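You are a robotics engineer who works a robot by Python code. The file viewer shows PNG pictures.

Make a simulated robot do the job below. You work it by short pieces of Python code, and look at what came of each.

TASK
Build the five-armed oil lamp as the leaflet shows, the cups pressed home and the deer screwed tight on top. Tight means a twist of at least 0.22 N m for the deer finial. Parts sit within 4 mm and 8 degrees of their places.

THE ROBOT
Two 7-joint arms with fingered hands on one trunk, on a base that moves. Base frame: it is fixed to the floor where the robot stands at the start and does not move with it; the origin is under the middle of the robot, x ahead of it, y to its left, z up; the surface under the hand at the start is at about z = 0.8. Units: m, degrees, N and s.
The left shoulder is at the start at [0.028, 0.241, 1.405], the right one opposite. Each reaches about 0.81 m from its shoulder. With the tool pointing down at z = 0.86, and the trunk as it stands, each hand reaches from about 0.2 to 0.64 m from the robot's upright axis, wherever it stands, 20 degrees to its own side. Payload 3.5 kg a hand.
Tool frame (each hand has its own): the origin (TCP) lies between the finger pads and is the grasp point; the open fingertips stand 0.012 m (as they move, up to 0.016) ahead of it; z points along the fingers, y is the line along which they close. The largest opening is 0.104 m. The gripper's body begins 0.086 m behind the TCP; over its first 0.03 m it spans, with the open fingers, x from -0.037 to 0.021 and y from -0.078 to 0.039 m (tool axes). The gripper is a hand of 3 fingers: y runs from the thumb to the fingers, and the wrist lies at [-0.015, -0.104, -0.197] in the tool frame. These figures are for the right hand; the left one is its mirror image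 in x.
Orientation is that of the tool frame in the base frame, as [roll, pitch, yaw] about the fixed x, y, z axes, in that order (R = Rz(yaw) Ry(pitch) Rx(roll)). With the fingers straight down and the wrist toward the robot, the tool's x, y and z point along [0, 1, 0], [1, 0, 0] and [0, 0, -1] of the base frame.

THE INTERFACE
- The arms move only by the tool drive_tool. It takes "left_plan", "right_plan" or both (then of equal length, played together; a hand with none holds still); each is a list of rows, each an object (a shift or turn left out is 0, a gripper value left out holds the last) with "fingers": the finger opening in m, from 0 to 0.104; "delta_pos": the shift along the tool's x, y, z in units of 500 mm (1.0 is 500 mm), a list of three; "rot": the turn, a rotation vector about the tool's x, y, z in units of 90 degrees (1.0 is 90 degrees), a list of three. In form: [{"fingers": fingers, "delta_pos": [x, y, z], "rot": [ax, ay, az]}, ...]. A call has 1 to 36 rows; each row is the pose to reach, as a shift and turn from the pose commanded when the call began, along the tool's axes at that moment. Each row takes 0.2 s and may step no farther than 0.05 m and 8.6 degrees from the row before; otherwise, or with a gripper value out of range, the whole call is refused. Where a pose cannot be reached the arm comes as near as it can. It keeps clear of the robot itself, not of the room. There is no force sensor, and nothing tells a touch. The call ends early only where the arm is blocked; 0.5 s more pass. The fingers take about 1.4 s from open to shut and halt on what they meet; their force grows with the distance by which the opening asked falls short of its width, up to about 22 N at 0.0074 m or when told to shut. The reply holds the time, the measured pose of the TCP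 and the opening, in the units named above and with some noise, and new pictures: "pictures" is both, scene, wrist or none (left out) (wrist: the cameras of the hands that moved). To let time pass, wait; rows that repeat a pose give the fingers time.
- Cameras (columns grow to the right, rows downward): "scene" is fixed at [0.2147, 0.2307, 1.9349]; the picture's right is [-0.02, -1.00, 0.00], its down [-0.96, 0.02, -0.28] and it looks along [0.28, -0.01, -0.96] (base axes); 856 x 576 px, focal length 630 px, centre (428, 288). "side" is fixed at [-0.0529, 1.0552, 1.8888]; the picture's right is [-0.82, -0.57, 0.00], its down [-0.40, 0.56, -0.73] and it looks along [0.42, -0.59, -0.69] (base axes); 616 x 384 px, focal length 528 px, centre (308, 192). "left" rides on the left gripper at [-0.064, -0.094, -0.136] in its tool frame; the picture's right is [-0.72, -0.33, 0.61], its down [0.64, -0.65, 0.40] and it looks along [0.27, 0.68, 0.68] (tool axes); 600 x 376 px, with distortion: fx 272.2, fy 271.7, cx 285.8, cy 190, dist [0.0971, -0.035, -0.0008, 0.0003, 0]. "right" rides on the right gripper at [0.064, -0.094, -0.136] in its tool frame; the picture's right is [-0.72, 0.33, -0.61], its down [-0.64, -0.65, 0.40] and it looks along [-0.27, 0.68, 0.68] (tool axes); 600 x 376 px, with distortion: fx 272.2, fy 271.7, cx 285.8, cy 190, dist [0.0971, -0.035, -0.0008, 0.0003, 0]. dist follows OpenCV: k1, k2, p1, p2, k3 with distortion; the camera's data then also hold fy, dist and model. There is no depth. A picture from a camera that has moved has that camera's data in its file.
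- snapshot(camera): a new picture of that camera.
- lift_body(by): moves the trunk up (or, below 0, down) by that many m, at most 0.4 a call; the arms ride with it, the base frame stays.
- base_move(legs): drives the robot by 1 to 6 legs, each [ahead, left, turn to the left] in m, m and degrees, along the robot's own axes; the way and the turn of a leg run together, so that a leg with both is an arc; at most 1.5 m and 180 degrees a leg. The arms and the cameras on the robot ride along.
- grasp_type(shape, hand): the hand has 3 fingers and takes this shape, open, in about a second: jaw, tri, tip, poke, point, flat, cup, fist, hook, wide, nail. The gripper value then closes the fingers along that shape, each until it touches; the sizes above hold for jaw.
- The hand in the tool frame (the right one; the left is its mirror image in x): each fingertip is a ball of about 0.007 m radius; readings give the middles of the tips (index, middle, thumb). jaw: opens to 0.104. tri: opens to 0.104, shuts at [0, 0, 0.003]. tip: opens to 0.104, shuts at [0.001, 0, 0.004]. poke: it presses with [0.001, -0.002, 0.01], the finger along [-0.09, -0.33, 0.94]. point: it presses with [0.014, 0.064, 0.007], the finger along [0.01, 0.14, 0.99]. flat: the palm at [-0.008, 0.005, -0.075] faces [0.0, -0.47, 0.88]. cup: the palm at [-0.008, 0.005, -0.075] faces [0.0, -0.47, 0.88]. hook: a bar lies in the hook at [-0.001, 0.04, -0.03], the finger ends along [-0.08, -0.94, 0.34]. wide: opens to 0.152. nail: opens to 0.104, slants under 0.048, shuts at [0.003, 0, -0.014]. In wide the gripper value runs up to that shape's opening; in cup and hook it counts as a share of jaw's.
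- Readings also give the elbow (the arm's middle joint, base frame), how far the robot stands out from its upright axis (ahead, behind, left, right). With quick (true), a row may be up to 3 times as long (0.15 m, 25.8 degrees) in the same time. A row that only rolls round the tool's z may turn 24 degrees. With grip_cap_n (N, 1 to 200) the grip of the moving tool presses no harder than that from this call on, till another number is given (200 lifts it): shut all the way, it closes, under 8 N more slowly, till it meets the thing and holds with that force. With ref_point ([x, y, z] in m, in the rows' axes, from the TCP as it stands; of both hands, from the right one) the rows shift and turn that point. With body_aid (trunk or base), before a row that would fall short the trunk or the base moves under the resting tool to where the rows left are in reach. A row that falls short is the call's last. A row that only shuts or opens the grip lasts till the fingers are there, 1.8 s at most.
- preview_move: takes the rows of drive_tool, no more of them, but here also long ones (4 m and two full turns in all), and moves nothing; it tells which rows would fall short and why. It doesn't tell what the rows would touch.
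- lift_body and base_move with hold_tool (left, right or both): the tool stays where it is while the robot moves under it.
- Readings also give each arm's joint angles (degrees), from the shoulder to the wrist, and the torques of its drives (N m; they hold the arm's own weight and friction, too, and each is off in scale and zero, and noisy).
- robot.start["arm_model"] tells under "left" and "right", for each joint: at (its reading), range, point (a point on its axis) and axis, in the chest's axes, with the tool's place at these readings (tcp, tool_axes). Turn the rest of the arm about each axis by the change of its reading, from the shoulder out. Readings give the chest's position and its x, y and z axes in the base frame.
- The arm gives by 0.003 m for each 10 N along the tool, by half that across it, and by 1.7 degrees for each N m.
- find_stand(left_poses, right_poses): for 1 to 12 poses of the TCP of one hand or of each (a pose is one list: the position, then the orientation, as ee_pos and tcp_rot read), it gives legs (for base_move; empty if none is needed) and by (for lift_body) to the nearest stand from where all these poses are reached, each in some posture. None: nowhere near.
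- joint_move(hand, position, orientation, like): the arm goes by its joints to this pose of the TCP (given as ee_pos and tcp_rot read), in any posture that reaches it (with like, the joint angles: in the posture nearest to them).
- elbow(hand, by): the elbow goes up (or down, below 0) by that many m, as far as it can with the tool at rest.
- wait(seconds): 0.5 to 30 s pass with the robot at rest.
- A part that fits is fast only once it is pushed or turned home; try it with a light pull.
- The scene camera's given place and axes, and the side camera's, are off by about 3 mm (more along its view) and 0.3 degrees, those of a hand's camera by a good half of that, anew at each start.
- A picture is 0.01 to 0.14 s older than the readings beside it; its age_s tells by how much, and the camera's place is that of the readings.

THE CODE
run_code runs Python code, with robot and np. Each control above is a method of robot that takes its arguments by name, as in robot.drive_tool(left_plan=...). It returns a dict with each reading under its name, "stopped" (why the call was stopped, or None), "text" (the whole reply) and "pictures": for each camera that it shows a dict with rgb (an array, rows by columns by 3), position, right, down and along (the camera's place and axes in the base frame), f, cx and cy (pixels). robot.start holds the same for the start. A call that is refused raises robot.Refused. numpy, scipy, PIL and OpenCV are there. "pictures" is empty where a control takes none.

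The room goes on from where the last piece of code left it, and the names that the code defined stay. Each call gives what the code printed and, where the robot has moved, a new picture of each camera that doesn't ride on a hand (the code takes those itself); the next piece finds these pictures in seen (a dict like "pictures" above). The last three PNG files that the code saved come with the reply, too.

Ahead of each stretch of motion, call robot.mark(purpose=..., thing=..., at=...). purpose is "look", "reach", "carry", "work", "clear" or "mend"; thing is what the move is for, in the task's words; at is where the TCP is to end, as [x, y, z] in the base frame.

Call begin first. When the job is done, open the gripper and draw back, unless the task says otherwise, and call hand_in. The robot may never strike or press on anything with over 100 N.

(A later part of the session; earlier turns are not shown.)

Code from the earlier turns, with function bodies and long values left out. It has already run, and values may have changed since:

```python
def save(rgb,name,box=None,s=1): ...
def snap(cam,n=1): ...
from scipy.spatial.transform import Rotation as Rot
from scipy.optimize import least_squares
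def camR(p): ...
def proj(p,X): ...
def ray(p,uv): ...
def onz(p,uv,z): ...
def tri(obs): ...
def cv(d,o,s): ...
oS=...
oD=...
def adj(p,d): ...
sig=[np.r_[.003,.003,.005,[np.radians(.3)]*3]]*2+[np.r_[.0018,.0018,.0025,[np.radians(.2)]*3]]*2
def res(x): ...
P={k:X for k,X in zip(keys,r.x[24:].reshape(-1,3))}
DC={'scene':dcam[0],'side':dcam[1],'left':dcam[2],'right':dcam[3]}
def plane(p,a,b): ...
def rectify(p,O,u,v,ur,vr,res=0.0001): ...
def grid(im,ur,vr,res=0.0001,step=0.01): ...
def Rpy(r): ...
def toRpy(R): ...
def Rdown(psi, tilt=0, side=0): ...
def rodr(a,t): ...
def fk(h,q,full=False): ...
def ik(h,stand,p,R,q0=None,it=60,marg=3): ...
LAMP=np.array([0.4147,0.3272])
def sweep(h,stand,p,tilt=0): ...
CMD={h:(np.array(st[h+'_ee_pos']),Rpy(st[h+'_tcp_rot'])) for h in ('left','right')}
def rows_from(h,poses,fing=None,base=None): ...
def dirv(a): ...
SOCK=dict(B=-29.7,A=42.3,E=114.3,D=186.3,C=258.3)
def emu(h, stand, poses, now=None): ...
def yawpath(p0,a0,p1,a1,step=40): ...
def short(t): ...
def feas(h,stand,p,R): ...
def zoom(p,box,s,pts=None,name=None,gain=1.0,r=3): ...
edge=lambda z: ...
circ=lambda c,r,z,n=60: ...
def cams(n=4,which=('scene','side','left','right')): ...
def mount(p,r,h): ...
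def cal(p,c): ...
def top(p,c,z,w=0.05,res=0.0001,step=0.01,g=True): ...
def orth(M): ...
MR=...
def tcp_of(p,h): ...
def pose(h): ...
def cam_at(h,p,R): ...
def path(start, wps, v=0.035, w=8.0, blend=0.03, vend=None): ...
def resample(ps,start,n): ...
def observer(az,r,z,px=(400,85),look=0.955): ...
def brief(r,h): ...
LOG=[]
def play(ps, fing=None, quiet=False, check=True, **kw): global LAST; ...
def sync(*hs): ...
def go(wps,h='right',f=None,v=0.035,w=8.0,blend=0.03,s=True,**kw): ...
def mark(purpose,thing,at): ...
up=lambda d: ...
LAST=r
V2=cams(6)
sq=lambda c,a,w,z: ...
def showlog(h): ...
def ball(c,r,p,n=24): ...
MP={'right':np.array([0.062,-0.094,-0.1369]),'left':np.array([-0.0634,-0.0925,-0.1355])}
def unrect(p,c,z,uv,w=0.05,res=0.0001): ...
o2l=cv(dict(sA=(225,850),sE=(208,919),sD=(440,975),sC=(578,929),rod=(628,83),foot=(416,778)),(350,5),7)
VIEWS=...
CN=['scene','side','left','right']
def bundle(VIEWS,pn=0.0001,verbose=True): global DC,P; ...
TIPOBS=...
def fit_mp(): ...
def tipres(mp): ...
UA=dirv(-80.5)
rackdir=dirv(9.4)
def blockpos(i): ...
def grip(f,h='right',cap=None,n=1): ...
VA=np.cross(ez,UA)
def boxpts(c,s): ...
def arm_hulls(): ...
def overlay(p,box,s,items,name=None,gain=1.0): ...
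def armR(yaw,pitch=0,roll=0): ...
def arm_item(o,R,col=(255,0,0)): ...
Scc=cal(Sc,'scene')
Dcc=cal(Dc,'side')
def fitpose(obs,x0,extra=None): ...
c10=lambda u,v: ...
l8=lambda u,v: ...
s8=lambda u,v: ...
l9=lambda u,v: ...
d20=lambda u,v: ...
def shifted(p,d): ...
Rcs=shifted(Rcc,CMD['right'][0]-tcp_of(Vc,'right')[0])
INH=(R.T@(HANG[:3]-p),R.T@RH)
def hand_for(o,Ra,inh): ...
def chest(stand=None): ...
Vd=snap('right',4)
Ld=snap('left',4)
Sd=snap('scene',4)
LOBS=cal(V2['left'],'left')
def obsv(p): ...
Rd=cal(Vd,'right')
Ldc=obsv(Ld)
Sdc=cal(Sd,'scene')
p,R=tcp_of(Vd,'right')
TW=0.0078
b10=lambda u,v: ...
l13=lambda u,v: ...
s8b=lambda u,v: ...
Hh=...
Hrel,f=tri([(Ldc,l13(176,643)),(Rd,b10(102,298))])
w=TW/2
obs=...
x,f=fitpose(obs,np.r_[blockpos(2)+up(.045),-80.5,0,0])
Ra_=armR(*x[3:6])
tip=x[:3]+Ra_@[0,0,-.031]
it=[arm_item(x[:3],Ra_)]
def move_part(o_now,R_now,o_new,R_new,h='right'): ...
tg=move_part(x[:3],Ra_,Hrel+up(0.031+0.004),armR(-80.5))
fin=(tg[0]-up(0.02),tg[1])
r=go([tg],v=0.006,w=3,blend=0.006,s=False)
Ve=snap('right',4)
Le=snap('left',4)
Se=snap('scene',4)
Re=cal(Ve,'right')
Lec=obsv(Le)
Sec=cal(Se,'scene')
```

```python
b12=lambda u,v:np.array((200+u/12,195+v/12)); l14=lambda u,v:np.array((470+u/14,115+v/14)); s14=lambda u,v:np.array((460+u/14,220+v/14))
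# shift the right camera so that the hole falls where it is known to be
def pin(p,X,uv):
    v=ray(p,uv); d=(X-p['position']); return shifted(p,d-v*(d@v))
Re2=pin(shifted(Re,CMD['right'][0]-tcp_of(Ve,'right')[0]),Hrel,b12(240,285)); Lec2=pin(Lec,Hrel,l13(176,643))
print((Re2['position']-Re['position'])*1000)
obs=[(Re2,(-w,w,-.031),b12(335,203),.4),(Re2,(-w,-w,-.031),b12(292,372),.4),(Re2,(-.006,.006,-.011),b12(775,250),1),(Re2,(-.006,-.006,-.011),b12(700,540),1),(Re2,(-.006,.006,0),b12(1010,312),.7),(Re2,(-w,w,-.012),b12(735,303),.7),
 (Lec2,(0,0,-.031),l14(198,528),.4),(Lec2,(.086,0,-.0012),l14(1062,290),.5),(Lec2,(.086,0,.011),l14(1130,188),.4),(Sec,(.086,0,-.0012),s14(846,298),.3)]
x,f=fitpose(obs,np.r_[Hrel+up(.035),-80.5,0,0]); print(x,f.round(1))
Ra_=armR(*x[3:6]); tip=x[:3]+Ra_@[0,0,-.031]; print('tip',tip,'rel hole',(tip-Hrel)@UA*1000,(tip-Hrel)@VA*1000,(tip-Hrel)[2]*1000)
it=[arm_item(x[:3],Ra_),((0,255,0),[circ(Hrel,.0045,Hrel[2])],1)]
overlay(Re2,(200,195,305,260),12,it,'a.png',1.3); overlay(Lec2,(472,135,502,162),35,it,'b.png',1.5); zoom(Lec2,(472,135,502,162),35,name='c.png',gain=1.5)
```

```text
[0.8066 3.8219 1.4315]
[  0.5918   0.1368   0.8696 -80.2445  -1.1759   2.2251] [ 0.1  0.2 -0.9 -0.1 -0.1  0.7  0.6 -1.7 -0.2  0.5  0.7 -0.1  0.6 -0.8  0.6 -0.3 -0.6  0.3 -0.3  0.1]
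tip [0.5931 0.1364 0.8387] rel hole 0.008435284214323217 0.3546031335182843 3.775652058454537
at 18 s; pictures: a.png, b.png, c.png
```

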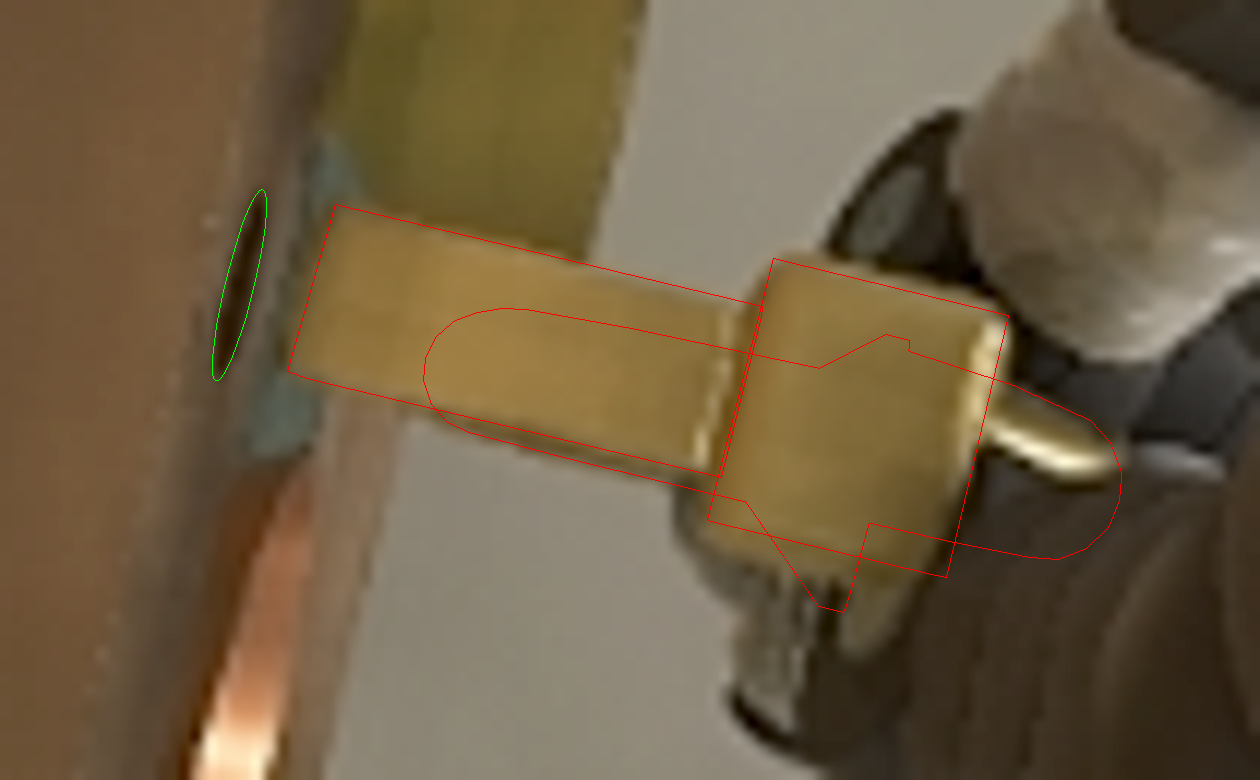

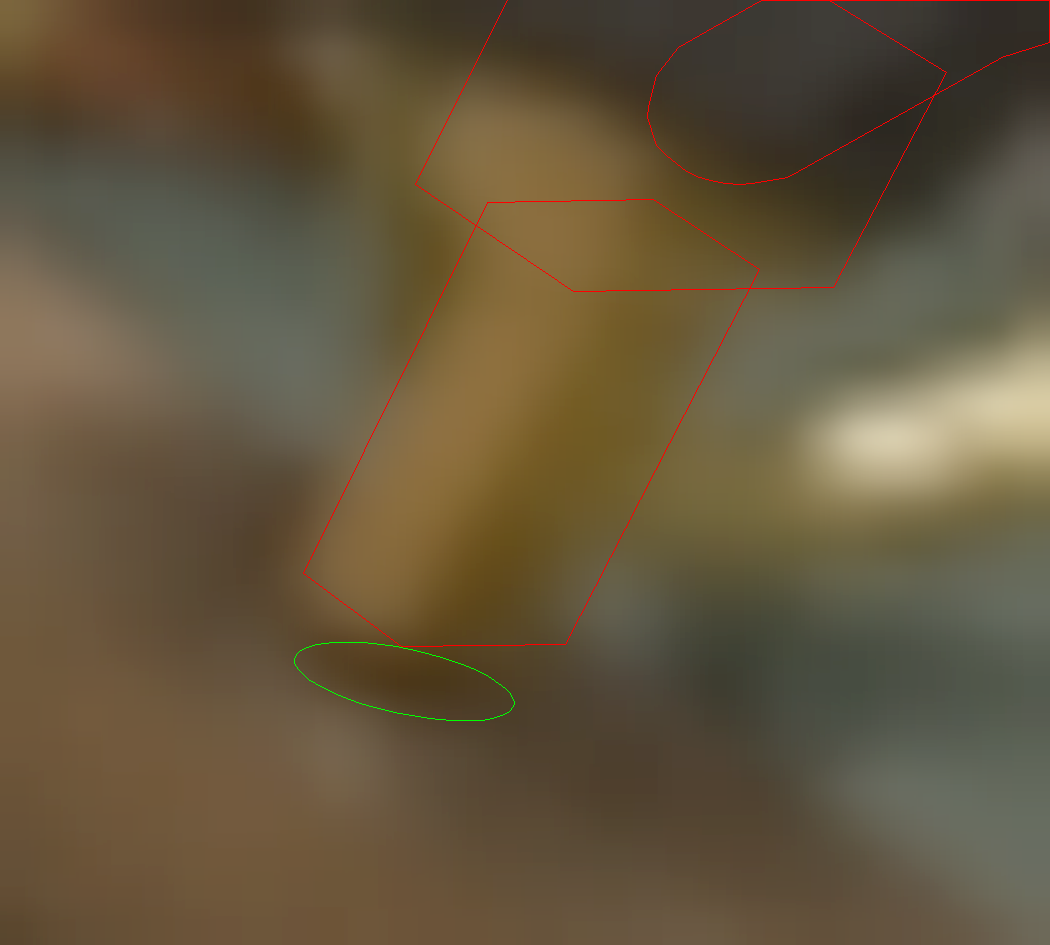

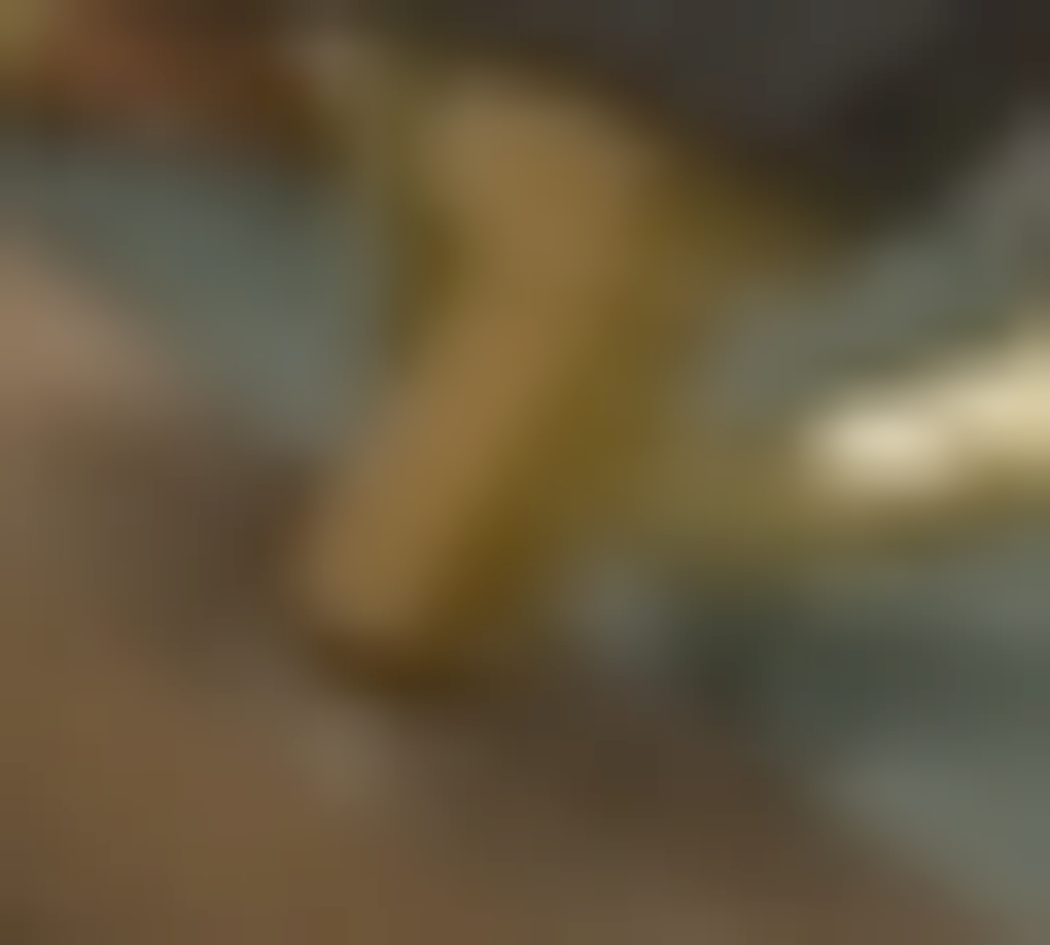

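```python
tg=move_part(tip,Ra_,Hrel+0.0003*UA+up(0.002),armR(-80.5,0,0.5))
mark('mend','lamp arm back into the rack',tg[0]-up(0.006))
r=play({'right':[tg]+[(tg[0]-up(z),tg[1]) for z in (0.002,0.004,0.006)]}); print(r['right_fingertips'],r['right_ee_pos'],r['right_joint torques'],LOG[-2][5])
Vf=snap('right',4); Lf=snap('left',4)
zoom(Vf,(200,195,305,260),12,name='a.png',gain=1.3); zoom(Lf,(470,115,560,175),14,name='b.png',gain=1.3)
```

```text
right t 19.0 pos [0.5899 0.1134 0.8592] err mm [-0.9 -1.8 -3.7] rot err [-0.1   0.22  0.33] w 0.0 elbow [0.3548, 0.1449, 1.0754] q [38.5, 3.6, -6.7, 34.3, -60.0, -105.1, 54.6] chest z 1.3049 stopped None
[[0.0056, 0.0007, 0.0032], [-0.0098, 0.0011, 0.0029], [-0.0003, -0.0039, 0.0013]] [0.5906, 0.1138, 0.8618] [12.56, 0.9, 0.11, 4.49, -0.63, -0.42, 0.22] [11.77, 1.16, 0.32, 5.03, -0.58, -0.54, 0.15]
at 19 s; pictures: scene, side, a.png, b.png
```

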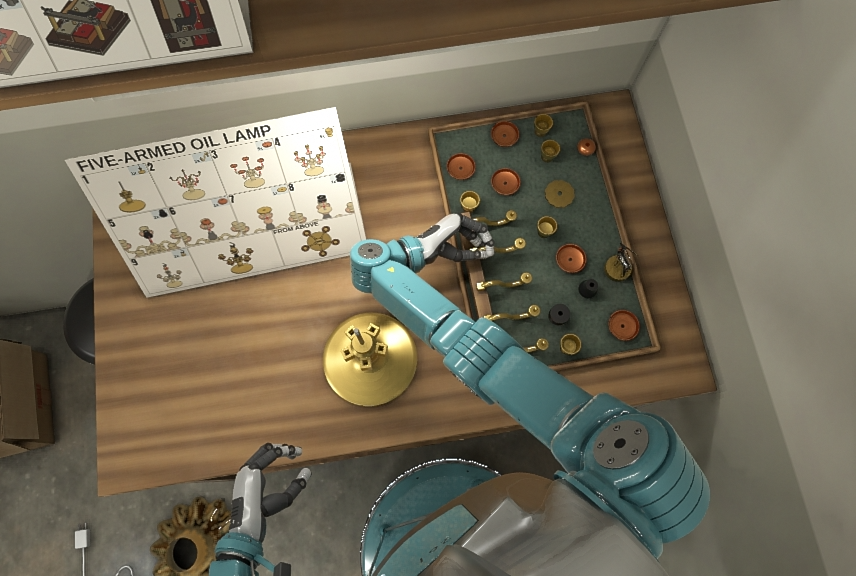

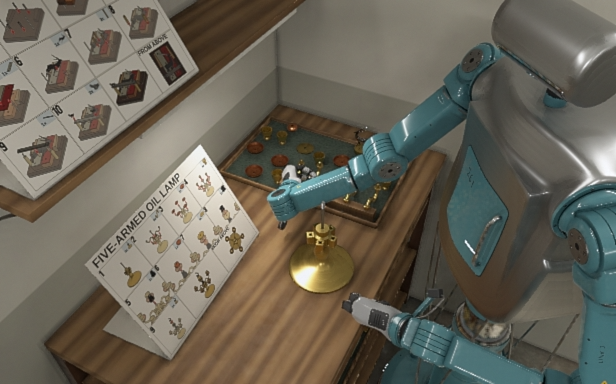

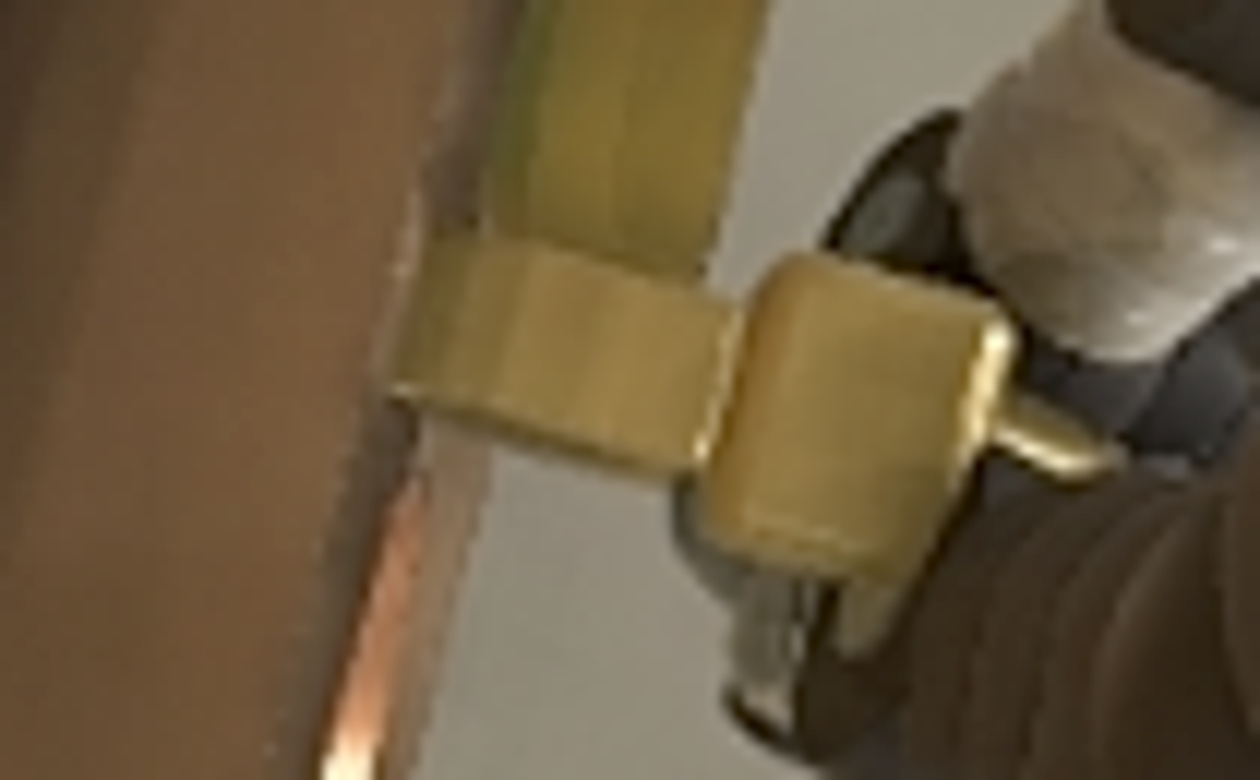

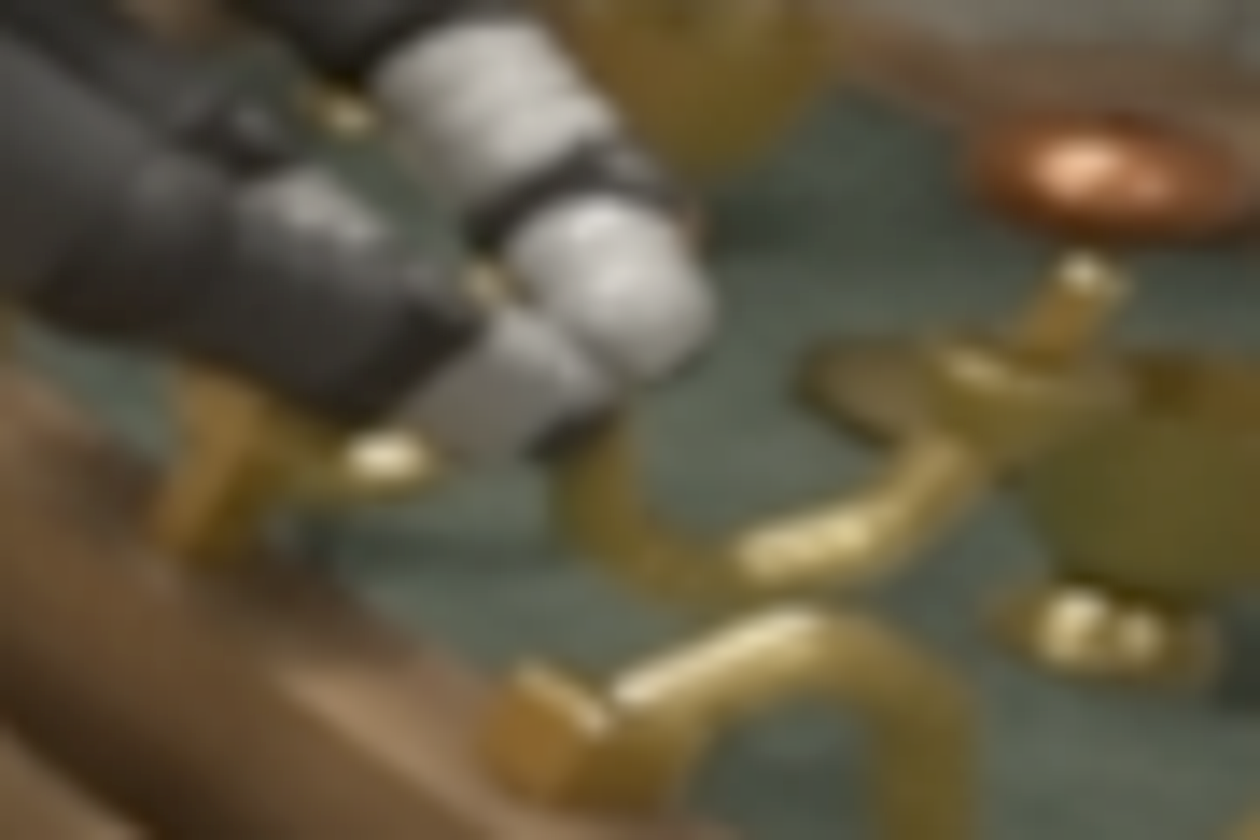

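```python
p0,R0_=CMD['right']
mark('mend','lamp arm back into the rack',p0-up(0.012))
r=play({'right':[(p0-up(z),R0_) for z in (0.003,0.006,0.009,0.012)]}); print(r['right_fingertips'],r['right_ee_pos'],r['right_joint torques'])
Vg=snap('right',2)
r=grip(0.036); print(r['right_ee_pos'])
Vh=snap('right',4); Lh=snap('left',4); Sh=snap('scene',4)
save(np.vstack([zoom(Vg,(200,175,325,275),6,gain=1.3),zoom(Vh,(200,175,325,275),6,gain=1.3)]),'a.png'); zoom(Lh,(470,115,570,185),12,name='b.png',gain=1.3); zoom(Sh,(440,200,550,300),10,name='c.png',gain=1.3)
```

```text
right t 20.1 pos [0.5913 0.1117 0.8472] err mm [ 0.5 -3.4 -3.7] rot err [-0.13  0.05  0.27] w 0.0 elbow [0.3664, 0.1584, 1.0889] q [42.3, 2.8, -6.3, 24.4, -59.5, -102.1, 60.0] chest z 1.3049 stopped None
[[0.0065, 0.0012, 0.0037], [-0.0097, 0.0003, 0.0015], [-0.0003, -0.0039, 0.0013]] [0.5909, 0.1152, 0.8503] [12.97, 0.0, -0.04, 4.4, -0.47, -0.36, 0.23]
right t 21.9 pos [0.59   0.1133 0.8483] err mm [-0.8 -1.8 -2.6] rot err [0.07 0.24 0.19] w 0.0385 elbow [0.3664, 0.1584, 1.0889] q [42.2, 2.8, -6.2, 24.8, -59.3, -102.1, 59.7] chest z 1.3049 stopped None
tips [[0.0058, 0.0251, 0.0044], [-0.0106, 0.0258, 0.004], [0.0002, -0.0271, 0.0031]]
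[0.59, 0.1148, 0.8495]
at 22 s; pictures: scene, side, a.png, b.png, c.png
```

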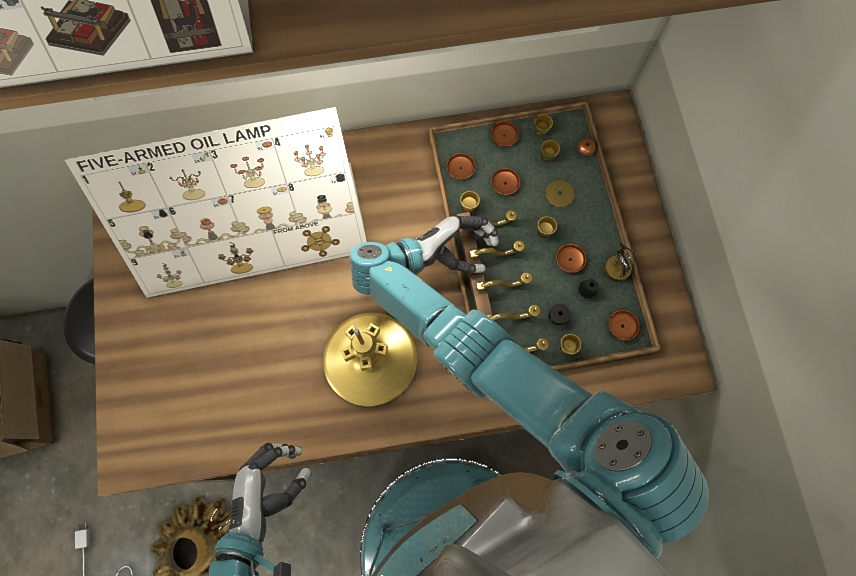

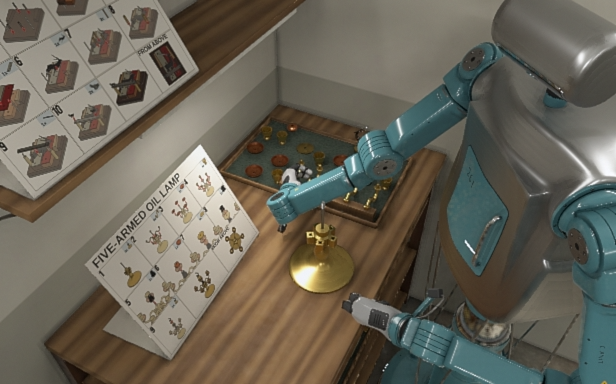

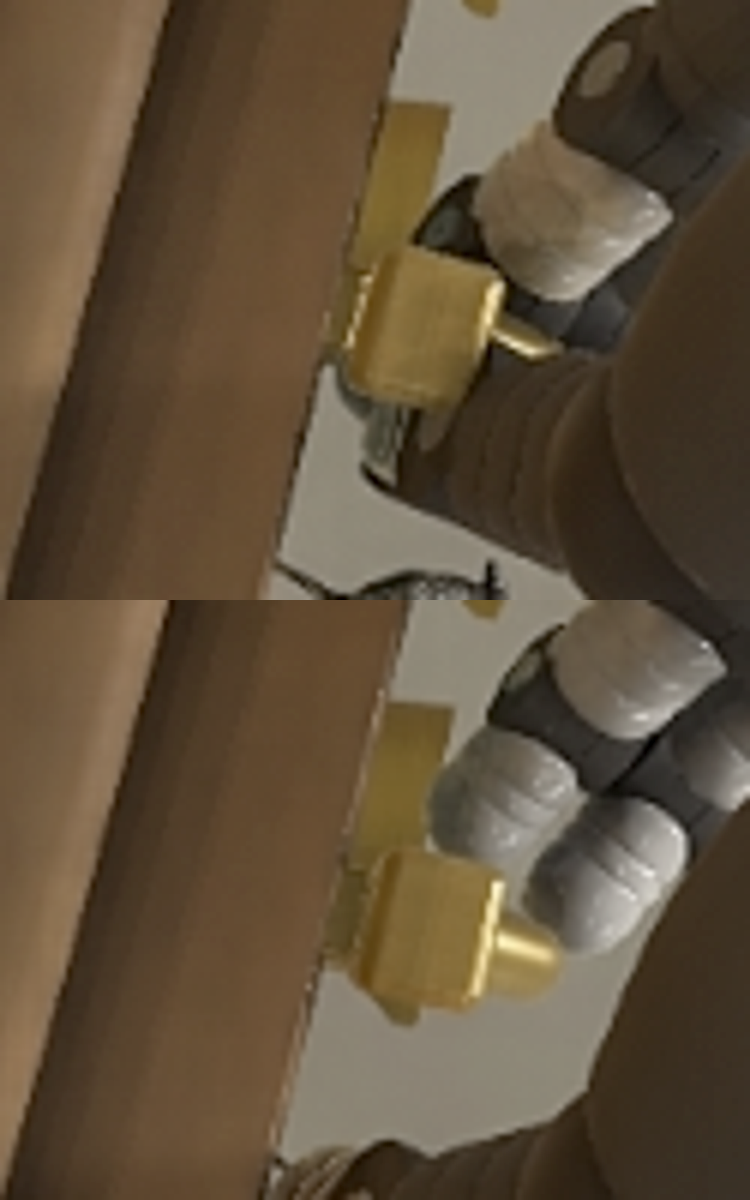

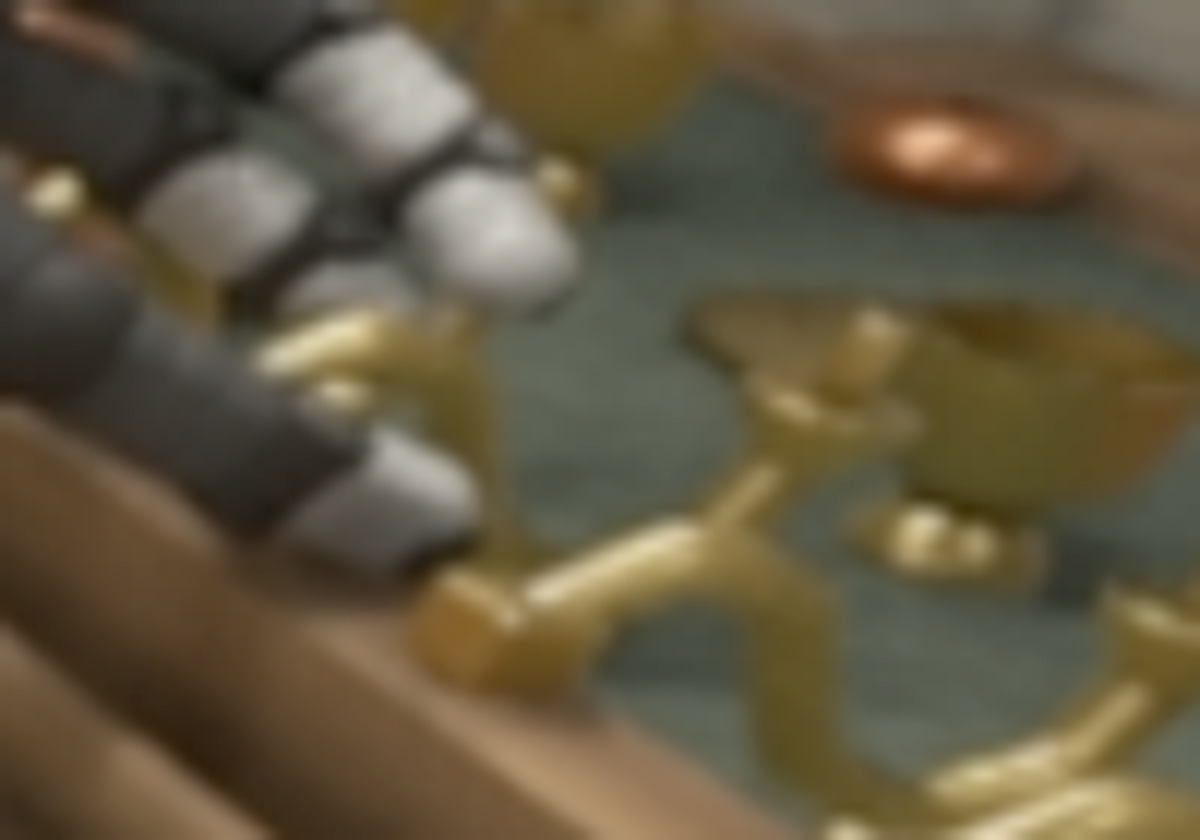

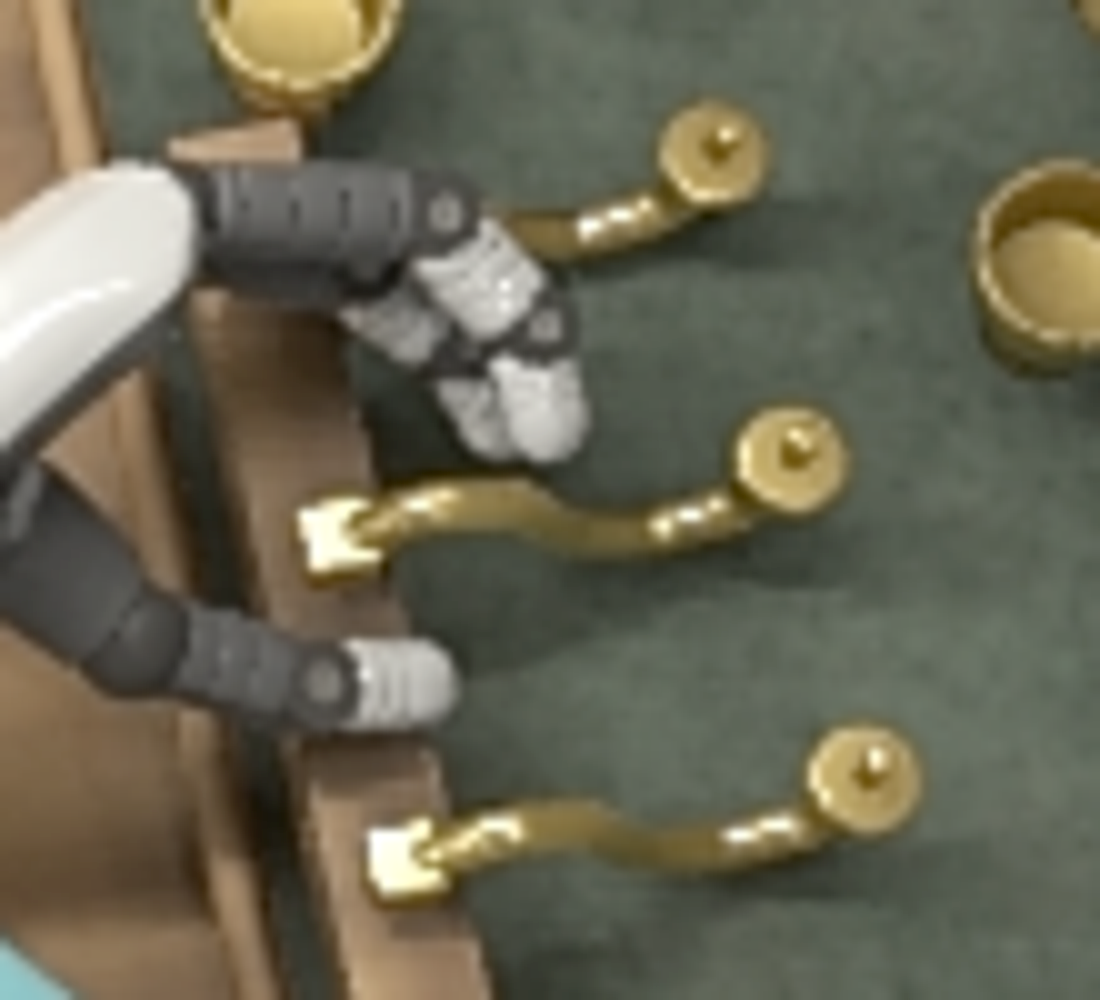

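```python
A=showlog('right'); print(A.round(1)); m=A.mean(0); print(m,A.std(0))
MP['right']=MP['right']-m[:3]/1000; MR['right']=Rot.from_rotvec(-np.radians(m[3:])).as_matrix()@MR['right']; LOG.clear(); print(MP['right'])
oS['h2']=s8(260,688); oD['h2']=d20(440,878); o2l['h2']=l13(176,643)
od={'h2':b10(102,298),'f1':np.array((165+346/5,100+386/5)),'ball':np.array((165+408/5,100+238/5)),'vase':np.array((165+332/5,100+1230/5))}
VIEWS.append(('right',Vd,od))
TIPOBS+=[(Vh,LAST['right_fingertips'][0],np.array((200+492/6,175+208/6))),(Vh,LAST['right_fingertips'][1],np.array((200+585/6,175+292/6)))][1:]
def bundle(VIEWS,pn=0.0008,rn=0.1,verbose=True):
    global DC,P,DV
    keys=sorted(k for k in set().union(*[set(o) for c,p,o in VIEWS]) if sum(k in o for c,p,o in VIEWS)>1)
    X0=np.array([P[k] if k in P else tri([(cal(p,c),o[k]) for c,p,o in VIEWS if k in o])[0] for k in keys]); nv=len(VIEWS)
    sk=[keys.index('s'+s) for s in SOCK]; sa=np.array(list(SOCK.values())); sv=np.array([np.r_[[pn]*3,[np.radians(rn)]*3]*(1 if c in('left','right') else 0.01) for c,p,o in VIEWS])
    def res(x):
        d=x[:24].reshape(4,6); lam=x[24:29]; dv=x[29:29+6*nv].reshape(nv,6); X=x[29+6*nv:].reshape(-1,3); r=[(d/np.array(sig)).ravel(),(dv/sv).ravel()]
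        for i,(c,p,o) in enumerate(VIEWS):
            q=adj(p,d[CN.index(c)]+dv[i]); idx=[j for j,k in enumerate(keys) if k in o]
            sg=np.array([0.7 if keys[j][0] in 'blc' and keys[j]!='ball' else 0.25 for j in idx])[:,None]
            r.append(((proj(q,X[idx])-np.array([o[keys[j]] for j in idx]))/sg).ravel())
        for p,t,uv in TIPOBS:
            pt,R=tcp_of(p,'right'); r.append((proj(adj(p,d[3]),pt+R@np.array(t))[0]-uv)/0.8)
        a=np.radians(sa)+lam[4]
        r.append((X[sk]-np.c_[lam[0]+lam[3]*np.cos(a),lam[1]+lam[3]*np.sin(a),np.full(5,lam[2])]).ravel()/5e-5)
        for k in ('rod','foot'): r.append((X[keys.index(k),:2]-lam[:2])/1e-4)
        for grp in ('d1 d2 d3 d4 d5','c1 c2 c3 c4 c5','f1 f2 f3 f4 f5','b1 b2 b3 b4 b5'):
            z=X[[keys.index(k) for k in grp.split()],2]; r.append((z-z.mean())/3e-4)
        return np.concatenate(r)
    x0=np.r_[np.array([DC[c] for c in CN]).ravel(),LAMP,0.9285,0.0285,0,np.zeros(6*nv),X0.ravel()]
    r=least_squares(res,x0,loss='soft_l1',f_scale=2,x_scale=0.001,max_nfev=40); x=r.x
    DC={c:x[6*i:6*i+6] for i,c in enumerate(CN)}; X=x[29+6*nv:].reshape(-1,3); P.update({k:X[i] for i,k in enumerate(keys)}); DV=x[29:29+6*nv].reshape(nv,6)
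    print('cost',r.cost,'lamp',x[24:28],np.degrees(x[28])); print(np.c_[x[:24].reshape(4,6)[:,:3]*1000,np.degrees(x[:24].reshape(4,6)[:,3:])].round(2)); print('view shifts',np.c_[DV[:,:3]*1000,np.degrees(DV[:,3:])][2:].round(2))
    if verbose:
        for i,(c,p,o) in enumerate(VIEWS):
            q=adj(p,DC[c]+DV[i]); print(c,{k:tuple((proj(q,P[k])[0]-o[k]).round(1).tolist()) for k in o if k in P and np.linalg.norm(proj(q,P[k])[0]-o[k])>0.6})
    return x[24:29]
lam=bundle(VIEWS); print(tipres(MP['right']))
LOBS=adj(V2['left'],DC['left']+DV[5])
for k in ('b1','b2','b3','b4','b5','h2','f1','f3','rod','foot','d3','c4'): print(k,P[k])
```

```text
[[-1.1  1.8 -1.5  0.1 -0.  -0.1]
 [ 0.   1.4 -0.9 -0.  -0.1  0. ]
 [ 0.6 -1.2 -2.8 -0.  -0.1  0.1]
 [-2.2 -0.9 -1.3  0.2 -0.1 -0. ]
 [-1.1 -0.7 -4.5  0.   0.1 -0. ]
 [-1.8  1.  -1.8 -0.1  0.1  0.1]
 [-1.5 -1.  -4.3 -0.1  0.1 -0.1]
 [-0.5 -0.4 -1.9 -0.1  0.   0.1]]
[-0.953   0.0087 -2.3767  0.0099  0.0067 -0.0005] [0.885  1.1299 1.2781 0.1015 0.0878 0.0651]
[ 0.0624 -0.094  -0.135 ]
cost 56.15278086479668 lamp [0.4139 0.3275 0.9292 0.0292] -0.22494333091665303
[[ 1.07 -0.33  0.14  0.03  0.22  0.41]
 [-0.35  1.05 -0.87 -0.03  0.08 -0.18]
 [ 0.37 -0.59 -3.61  0.01 -0.06 -0.1 ]
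 [-0.35  0.69  0.75  0.17 -0.17 -0.04]]
view shifts [[-0.1  -0.13  0.04  0.05 -0.04  0.01]
 [-0.37 -0.17 -0.09 -0.   -0.06  0.01]
 [ 0.27 -0.19  0.04 -0.    0.02 -0.01]
 [ 0.18  0.01 -0.34 -0.05  0.03 -0.03]
 [-0.19 -0.04 -0.16  0.1  -0.01 -0.05]
 [-0.39  0.08  0.48 -0.03 -0.03  0.03]]
scene {'b1': (0.1, 0.9), 'b4': (0.1, 0.7), 'foot': (0.1, -0.6)}
side {'b5': (0.3, -0.7), 'lbr': (-0.6, 0.5)}
left {'c1': (-0.7, 0.3), 'c4': (-0.6, 0.2), 'b1': (-0.8, -0.5), 'b2': (-1.0, -0.1), 'b3': (-1.1, 0.2), 'b4': (-0.6, 0.6)}
right {'b2': (0.9, 0.1), 'b3': (1.0, 0.2), 'b4': (0.6, 0.3)}
right {'lbr': (-0.0, 1.0)}
left {'sE': (0.7, -0.0)}
right {}
right {}
[ 0.9514  0.1102  0.1529  0.5055  0.2534 -0.7624  0.2626 -0.1199 -1.3578  0.4852]
b1 [0.6538 0.1456 0.8467]
b2 [0.5935 0.1354 0.8468]
b3 [0.5329 0.1255 0.8468]
b4 [0.4711 0.1155 0.8468]
b5 [0.4102 0.1052 0.8468]
h2 [0.5935 0.1358 0.8359]
f1 [0.6691 0.0605 0.8454]
f3 [0.5468 0.041  0.8454]
rod [0.4139 0.3275 1.0377]
foot [0.4138 0.3274 0.9493]
d3 [0.7503 0.0629 0.8126]
c4 [ 0.6473 -0.0054  0.8436]
at 22 s; pictures: none, as the robot has not moved
```

```python
CMD['right']=(CMD['right'][0]+np.array([-.0005,-.0005,-.0003]),Rot.from_rotvec(np.radians([0,.3,.27])).as_matrix()@CMD['right'][1])
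def meas(h='right',r=None):
    r=r or LAST; p,R=pose(h); R2=Rpy(r[h+'_tcp_rot'])
    return (p+np.array(r[h+'_ee_pos']))/2, orth(R+R2)
def rebase(h='right',g=0.3):
    p,R=meas(h); c,Rc_=CMD[h]; CMD[h]=(c+g*(p-c),Rot.from_rotvec(g*Rot.from_matrix(R@Rc_.T).as_rotvec()).as_matrix()@Rc_)
def brief(r,h):
    p,R=meas(h,r); c=CMD[h]
    print(h,'t',r['time'],'pos',p,'err mm',((p-c[0])*1000).round(1),'rot err',np.degrees(Rot.from_matrix(R@c[1].T).as_rotvec()).round(2),'w',r[h+'_width'],'elbow',r[h+'_elbow'],'q',r[h+'_joint angles'],'tq',r[h+'_joint torques'],'chest z',r['chest position'][2],r['stopped'] or '')
def go(wps,h='right',f=None,v=0.035,w=8.0,blend=0.03,**kw): return play({h:path(CMD[h],wps,v,w,blend)},{h:f},**kw)
GB=np.array([-0.0025,-0.0005,0.0036])
def blockpos(i): return np.r_[P['b3'][:2],0.8468]+(3-i)*0.0619*rackdir
def block_grip(o,yaw,rev=False,dz=-0.005):
    R=Rdown(yaw+270,0,-10) if rev else Rdown(yaw+90,0,6)
    return o+up(dz)-R@GB,R
g,Rg=block_grip(np.r_[P['h2'][:2],0.851],-80.5)
p0,R0_=CMD['right']
mark('mend','lamp arm, new grip on its block',g+up(0.022))
r=go([(p0+up(0.035),R0_),(g+up(0.05),Rg),(g+up(0.022),Rg)],f=0.034,v=0.025,blend=0.02)
Vi=snap('right',4); Li=snap('left',4)
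def cam_best(p,h='right'):
    # camera placed by the mean of pose reading and camera reading
    pm,Rm=meas(h); q=dict(p); q['position']=pm+Rm@MP[h]; q['right'],q['down'],q['along']=(Rm@MR[h]).T; return cal(q,h)
Ri=cam_best(Vi); Lic=obsv(Li)
it=[arm_item(blockpos(i),armR(-80.5),(0,255,255)) for i in (1,3)]+[arm_item(np.r_[P['h2'][:2],0.851],armR(-80.5))]
overlay(Ri,(170,160,370,376),6,it,'a.png'); overlay(Lic,(465,90,580,190),11,it,'b.png',1.3)
```

```text
right t 25.0 pos [0.5932 0.1385 0.8727] err mm [-0.4  0.6  0.9] rot err [-0.1  -0.03 -0.13] w 0.0346 elbow [0.2512, -0.038, 1.0123] q [-3.0, 13.2, 19.7, 109.6, 7.9, -70.6, 21.6] tq [4.41, 4.64, 1.47, 5.95, -0.01, 0.77, 0.19] chest z 1.3053
at 25 s; pictures: scene, side, a.png, b.png
```

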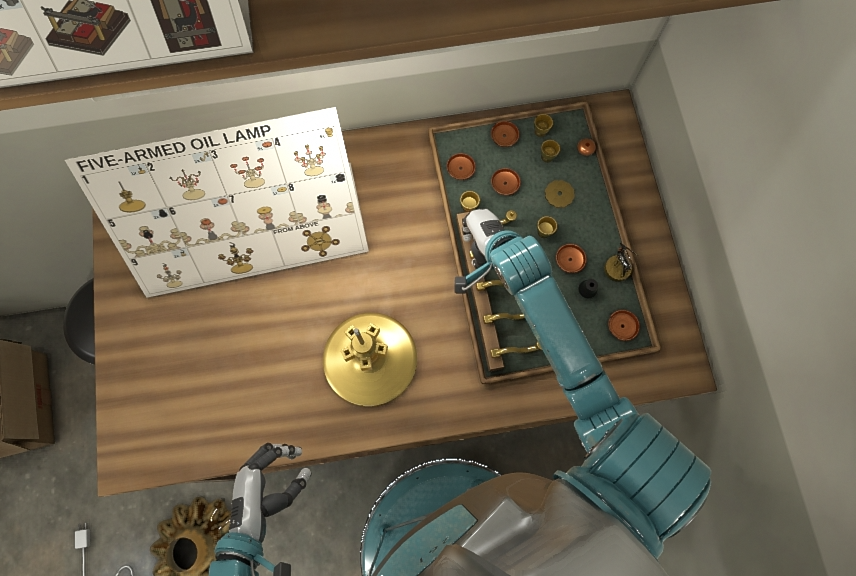

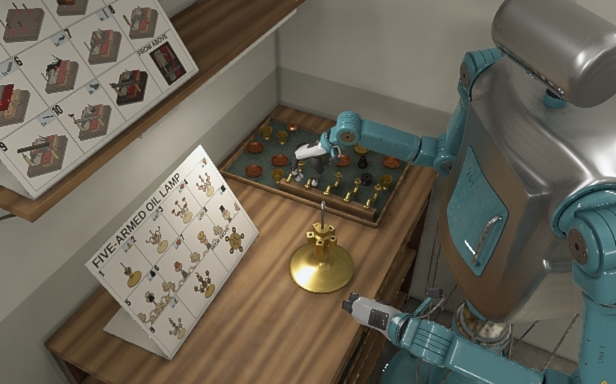

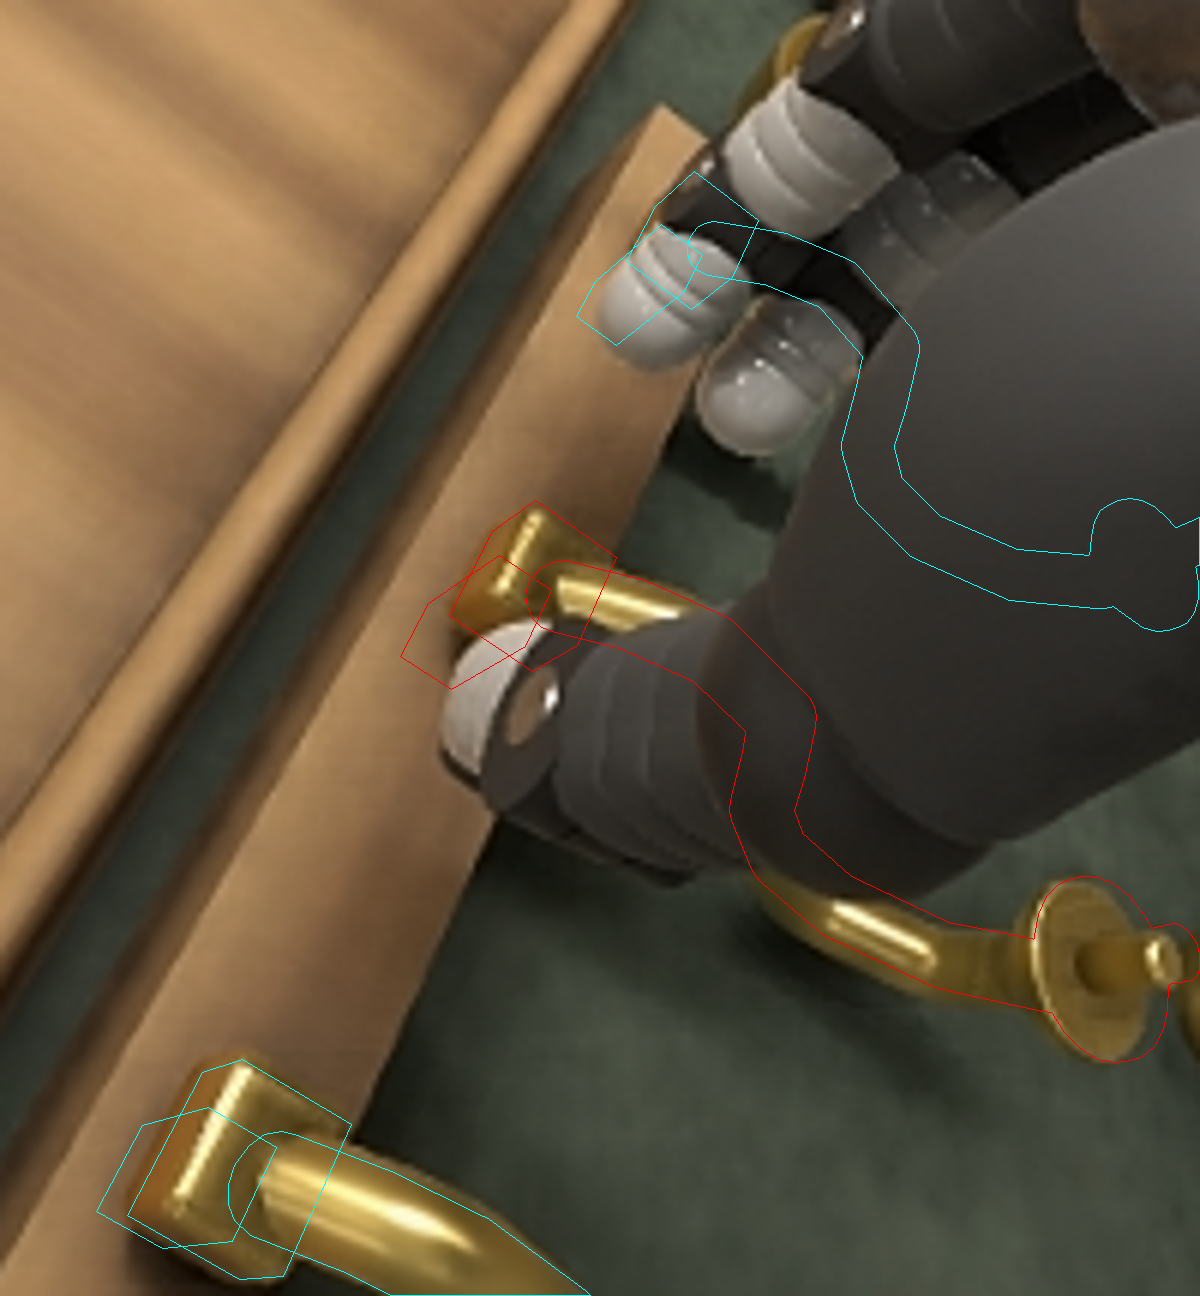

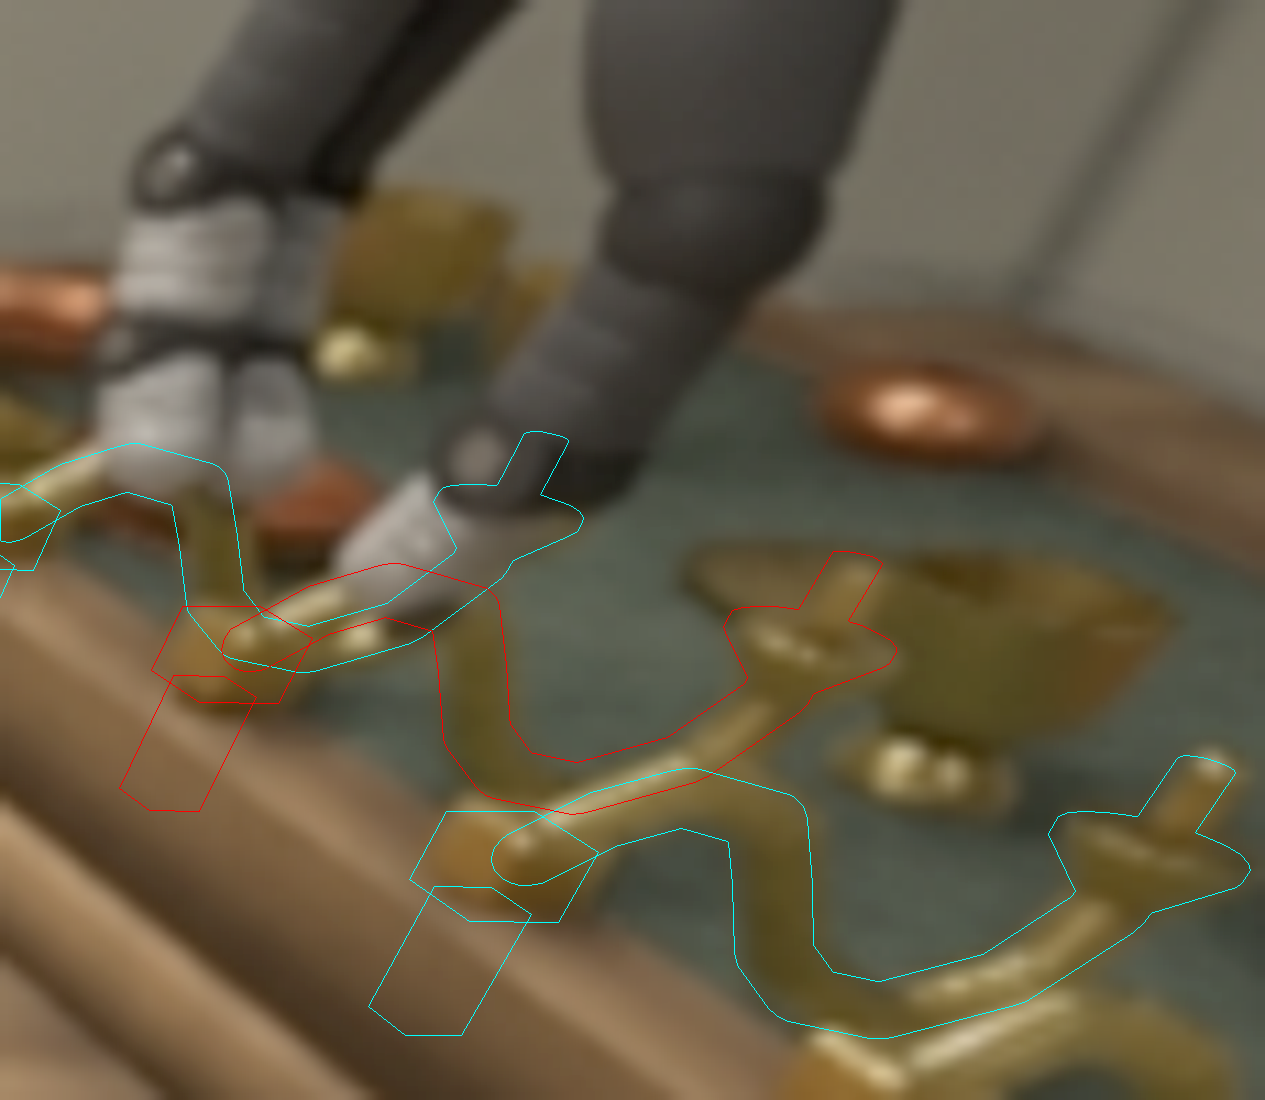

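```python
rebase(); g,Rg=block_grip(np.r_[P['h2'][:2],0.850],-80.5)
mark('reach','block of the lamp arm',g)
r=play({'right':[(g+up(z),Rg) for z in (0.014,0.005,0.0)]},{'right':[0.031,0.028,0.026]})
Vj=snap('right',3); Rj=cam_best(Vj)
r=grip(0.0,cap=16)
Vk=snap('right',3); Lk=snap('left',3)
it=[arm_item(np.r_[P['h2'][:2],0.850],armR(-80.5))]
save(np.vstack([overlay(Rj,(215,190,375,300),6,it),zoom(Vk,(215,190,375,300),6)]),'a.png'); zoom(Lk,(465,110,560,180),12,name='b.png',gain=1.3)
```

```text
right t 26.1 pos [0.5939 0.1375 0.8487] err mm [ 0.3 -0.5 -0.1] rot err [-0.15 -0.1  -0.18] w 0.0242 elbow [0.2475, -0.0373, 1.009] q [-3.3, 12.5, 19.2, 105.3, 7.2, -65.8, 21.3] tq [5.15, 5.5, 1.7, 6.1, 0.07, 0.7, 0.18] chest z 1.3053 
right t 27.7 pos [0.5937 0.1394 0.8491] err mm [0.1 1.5 0.2] rot err [-0.15 -0.05  0.  ] w 0.006 elbow [0.2475, -0.0373, 1.009] q [-3.4, 12.5, 19.1, 105.5, 7.1, -65.8, 21.3] tq [4.15, 5.77, 2.36, 5.23, -0.31, 0.72, 0.16] chest z 1.3053 
tips [[0.0058, 0.0047, 0.0039], [-0.0115, 0.0119, 0.0042], [-0.0002, -0.012, 0.0037]]
at 28 s; pictures: scene, side, a.png, b.png
```

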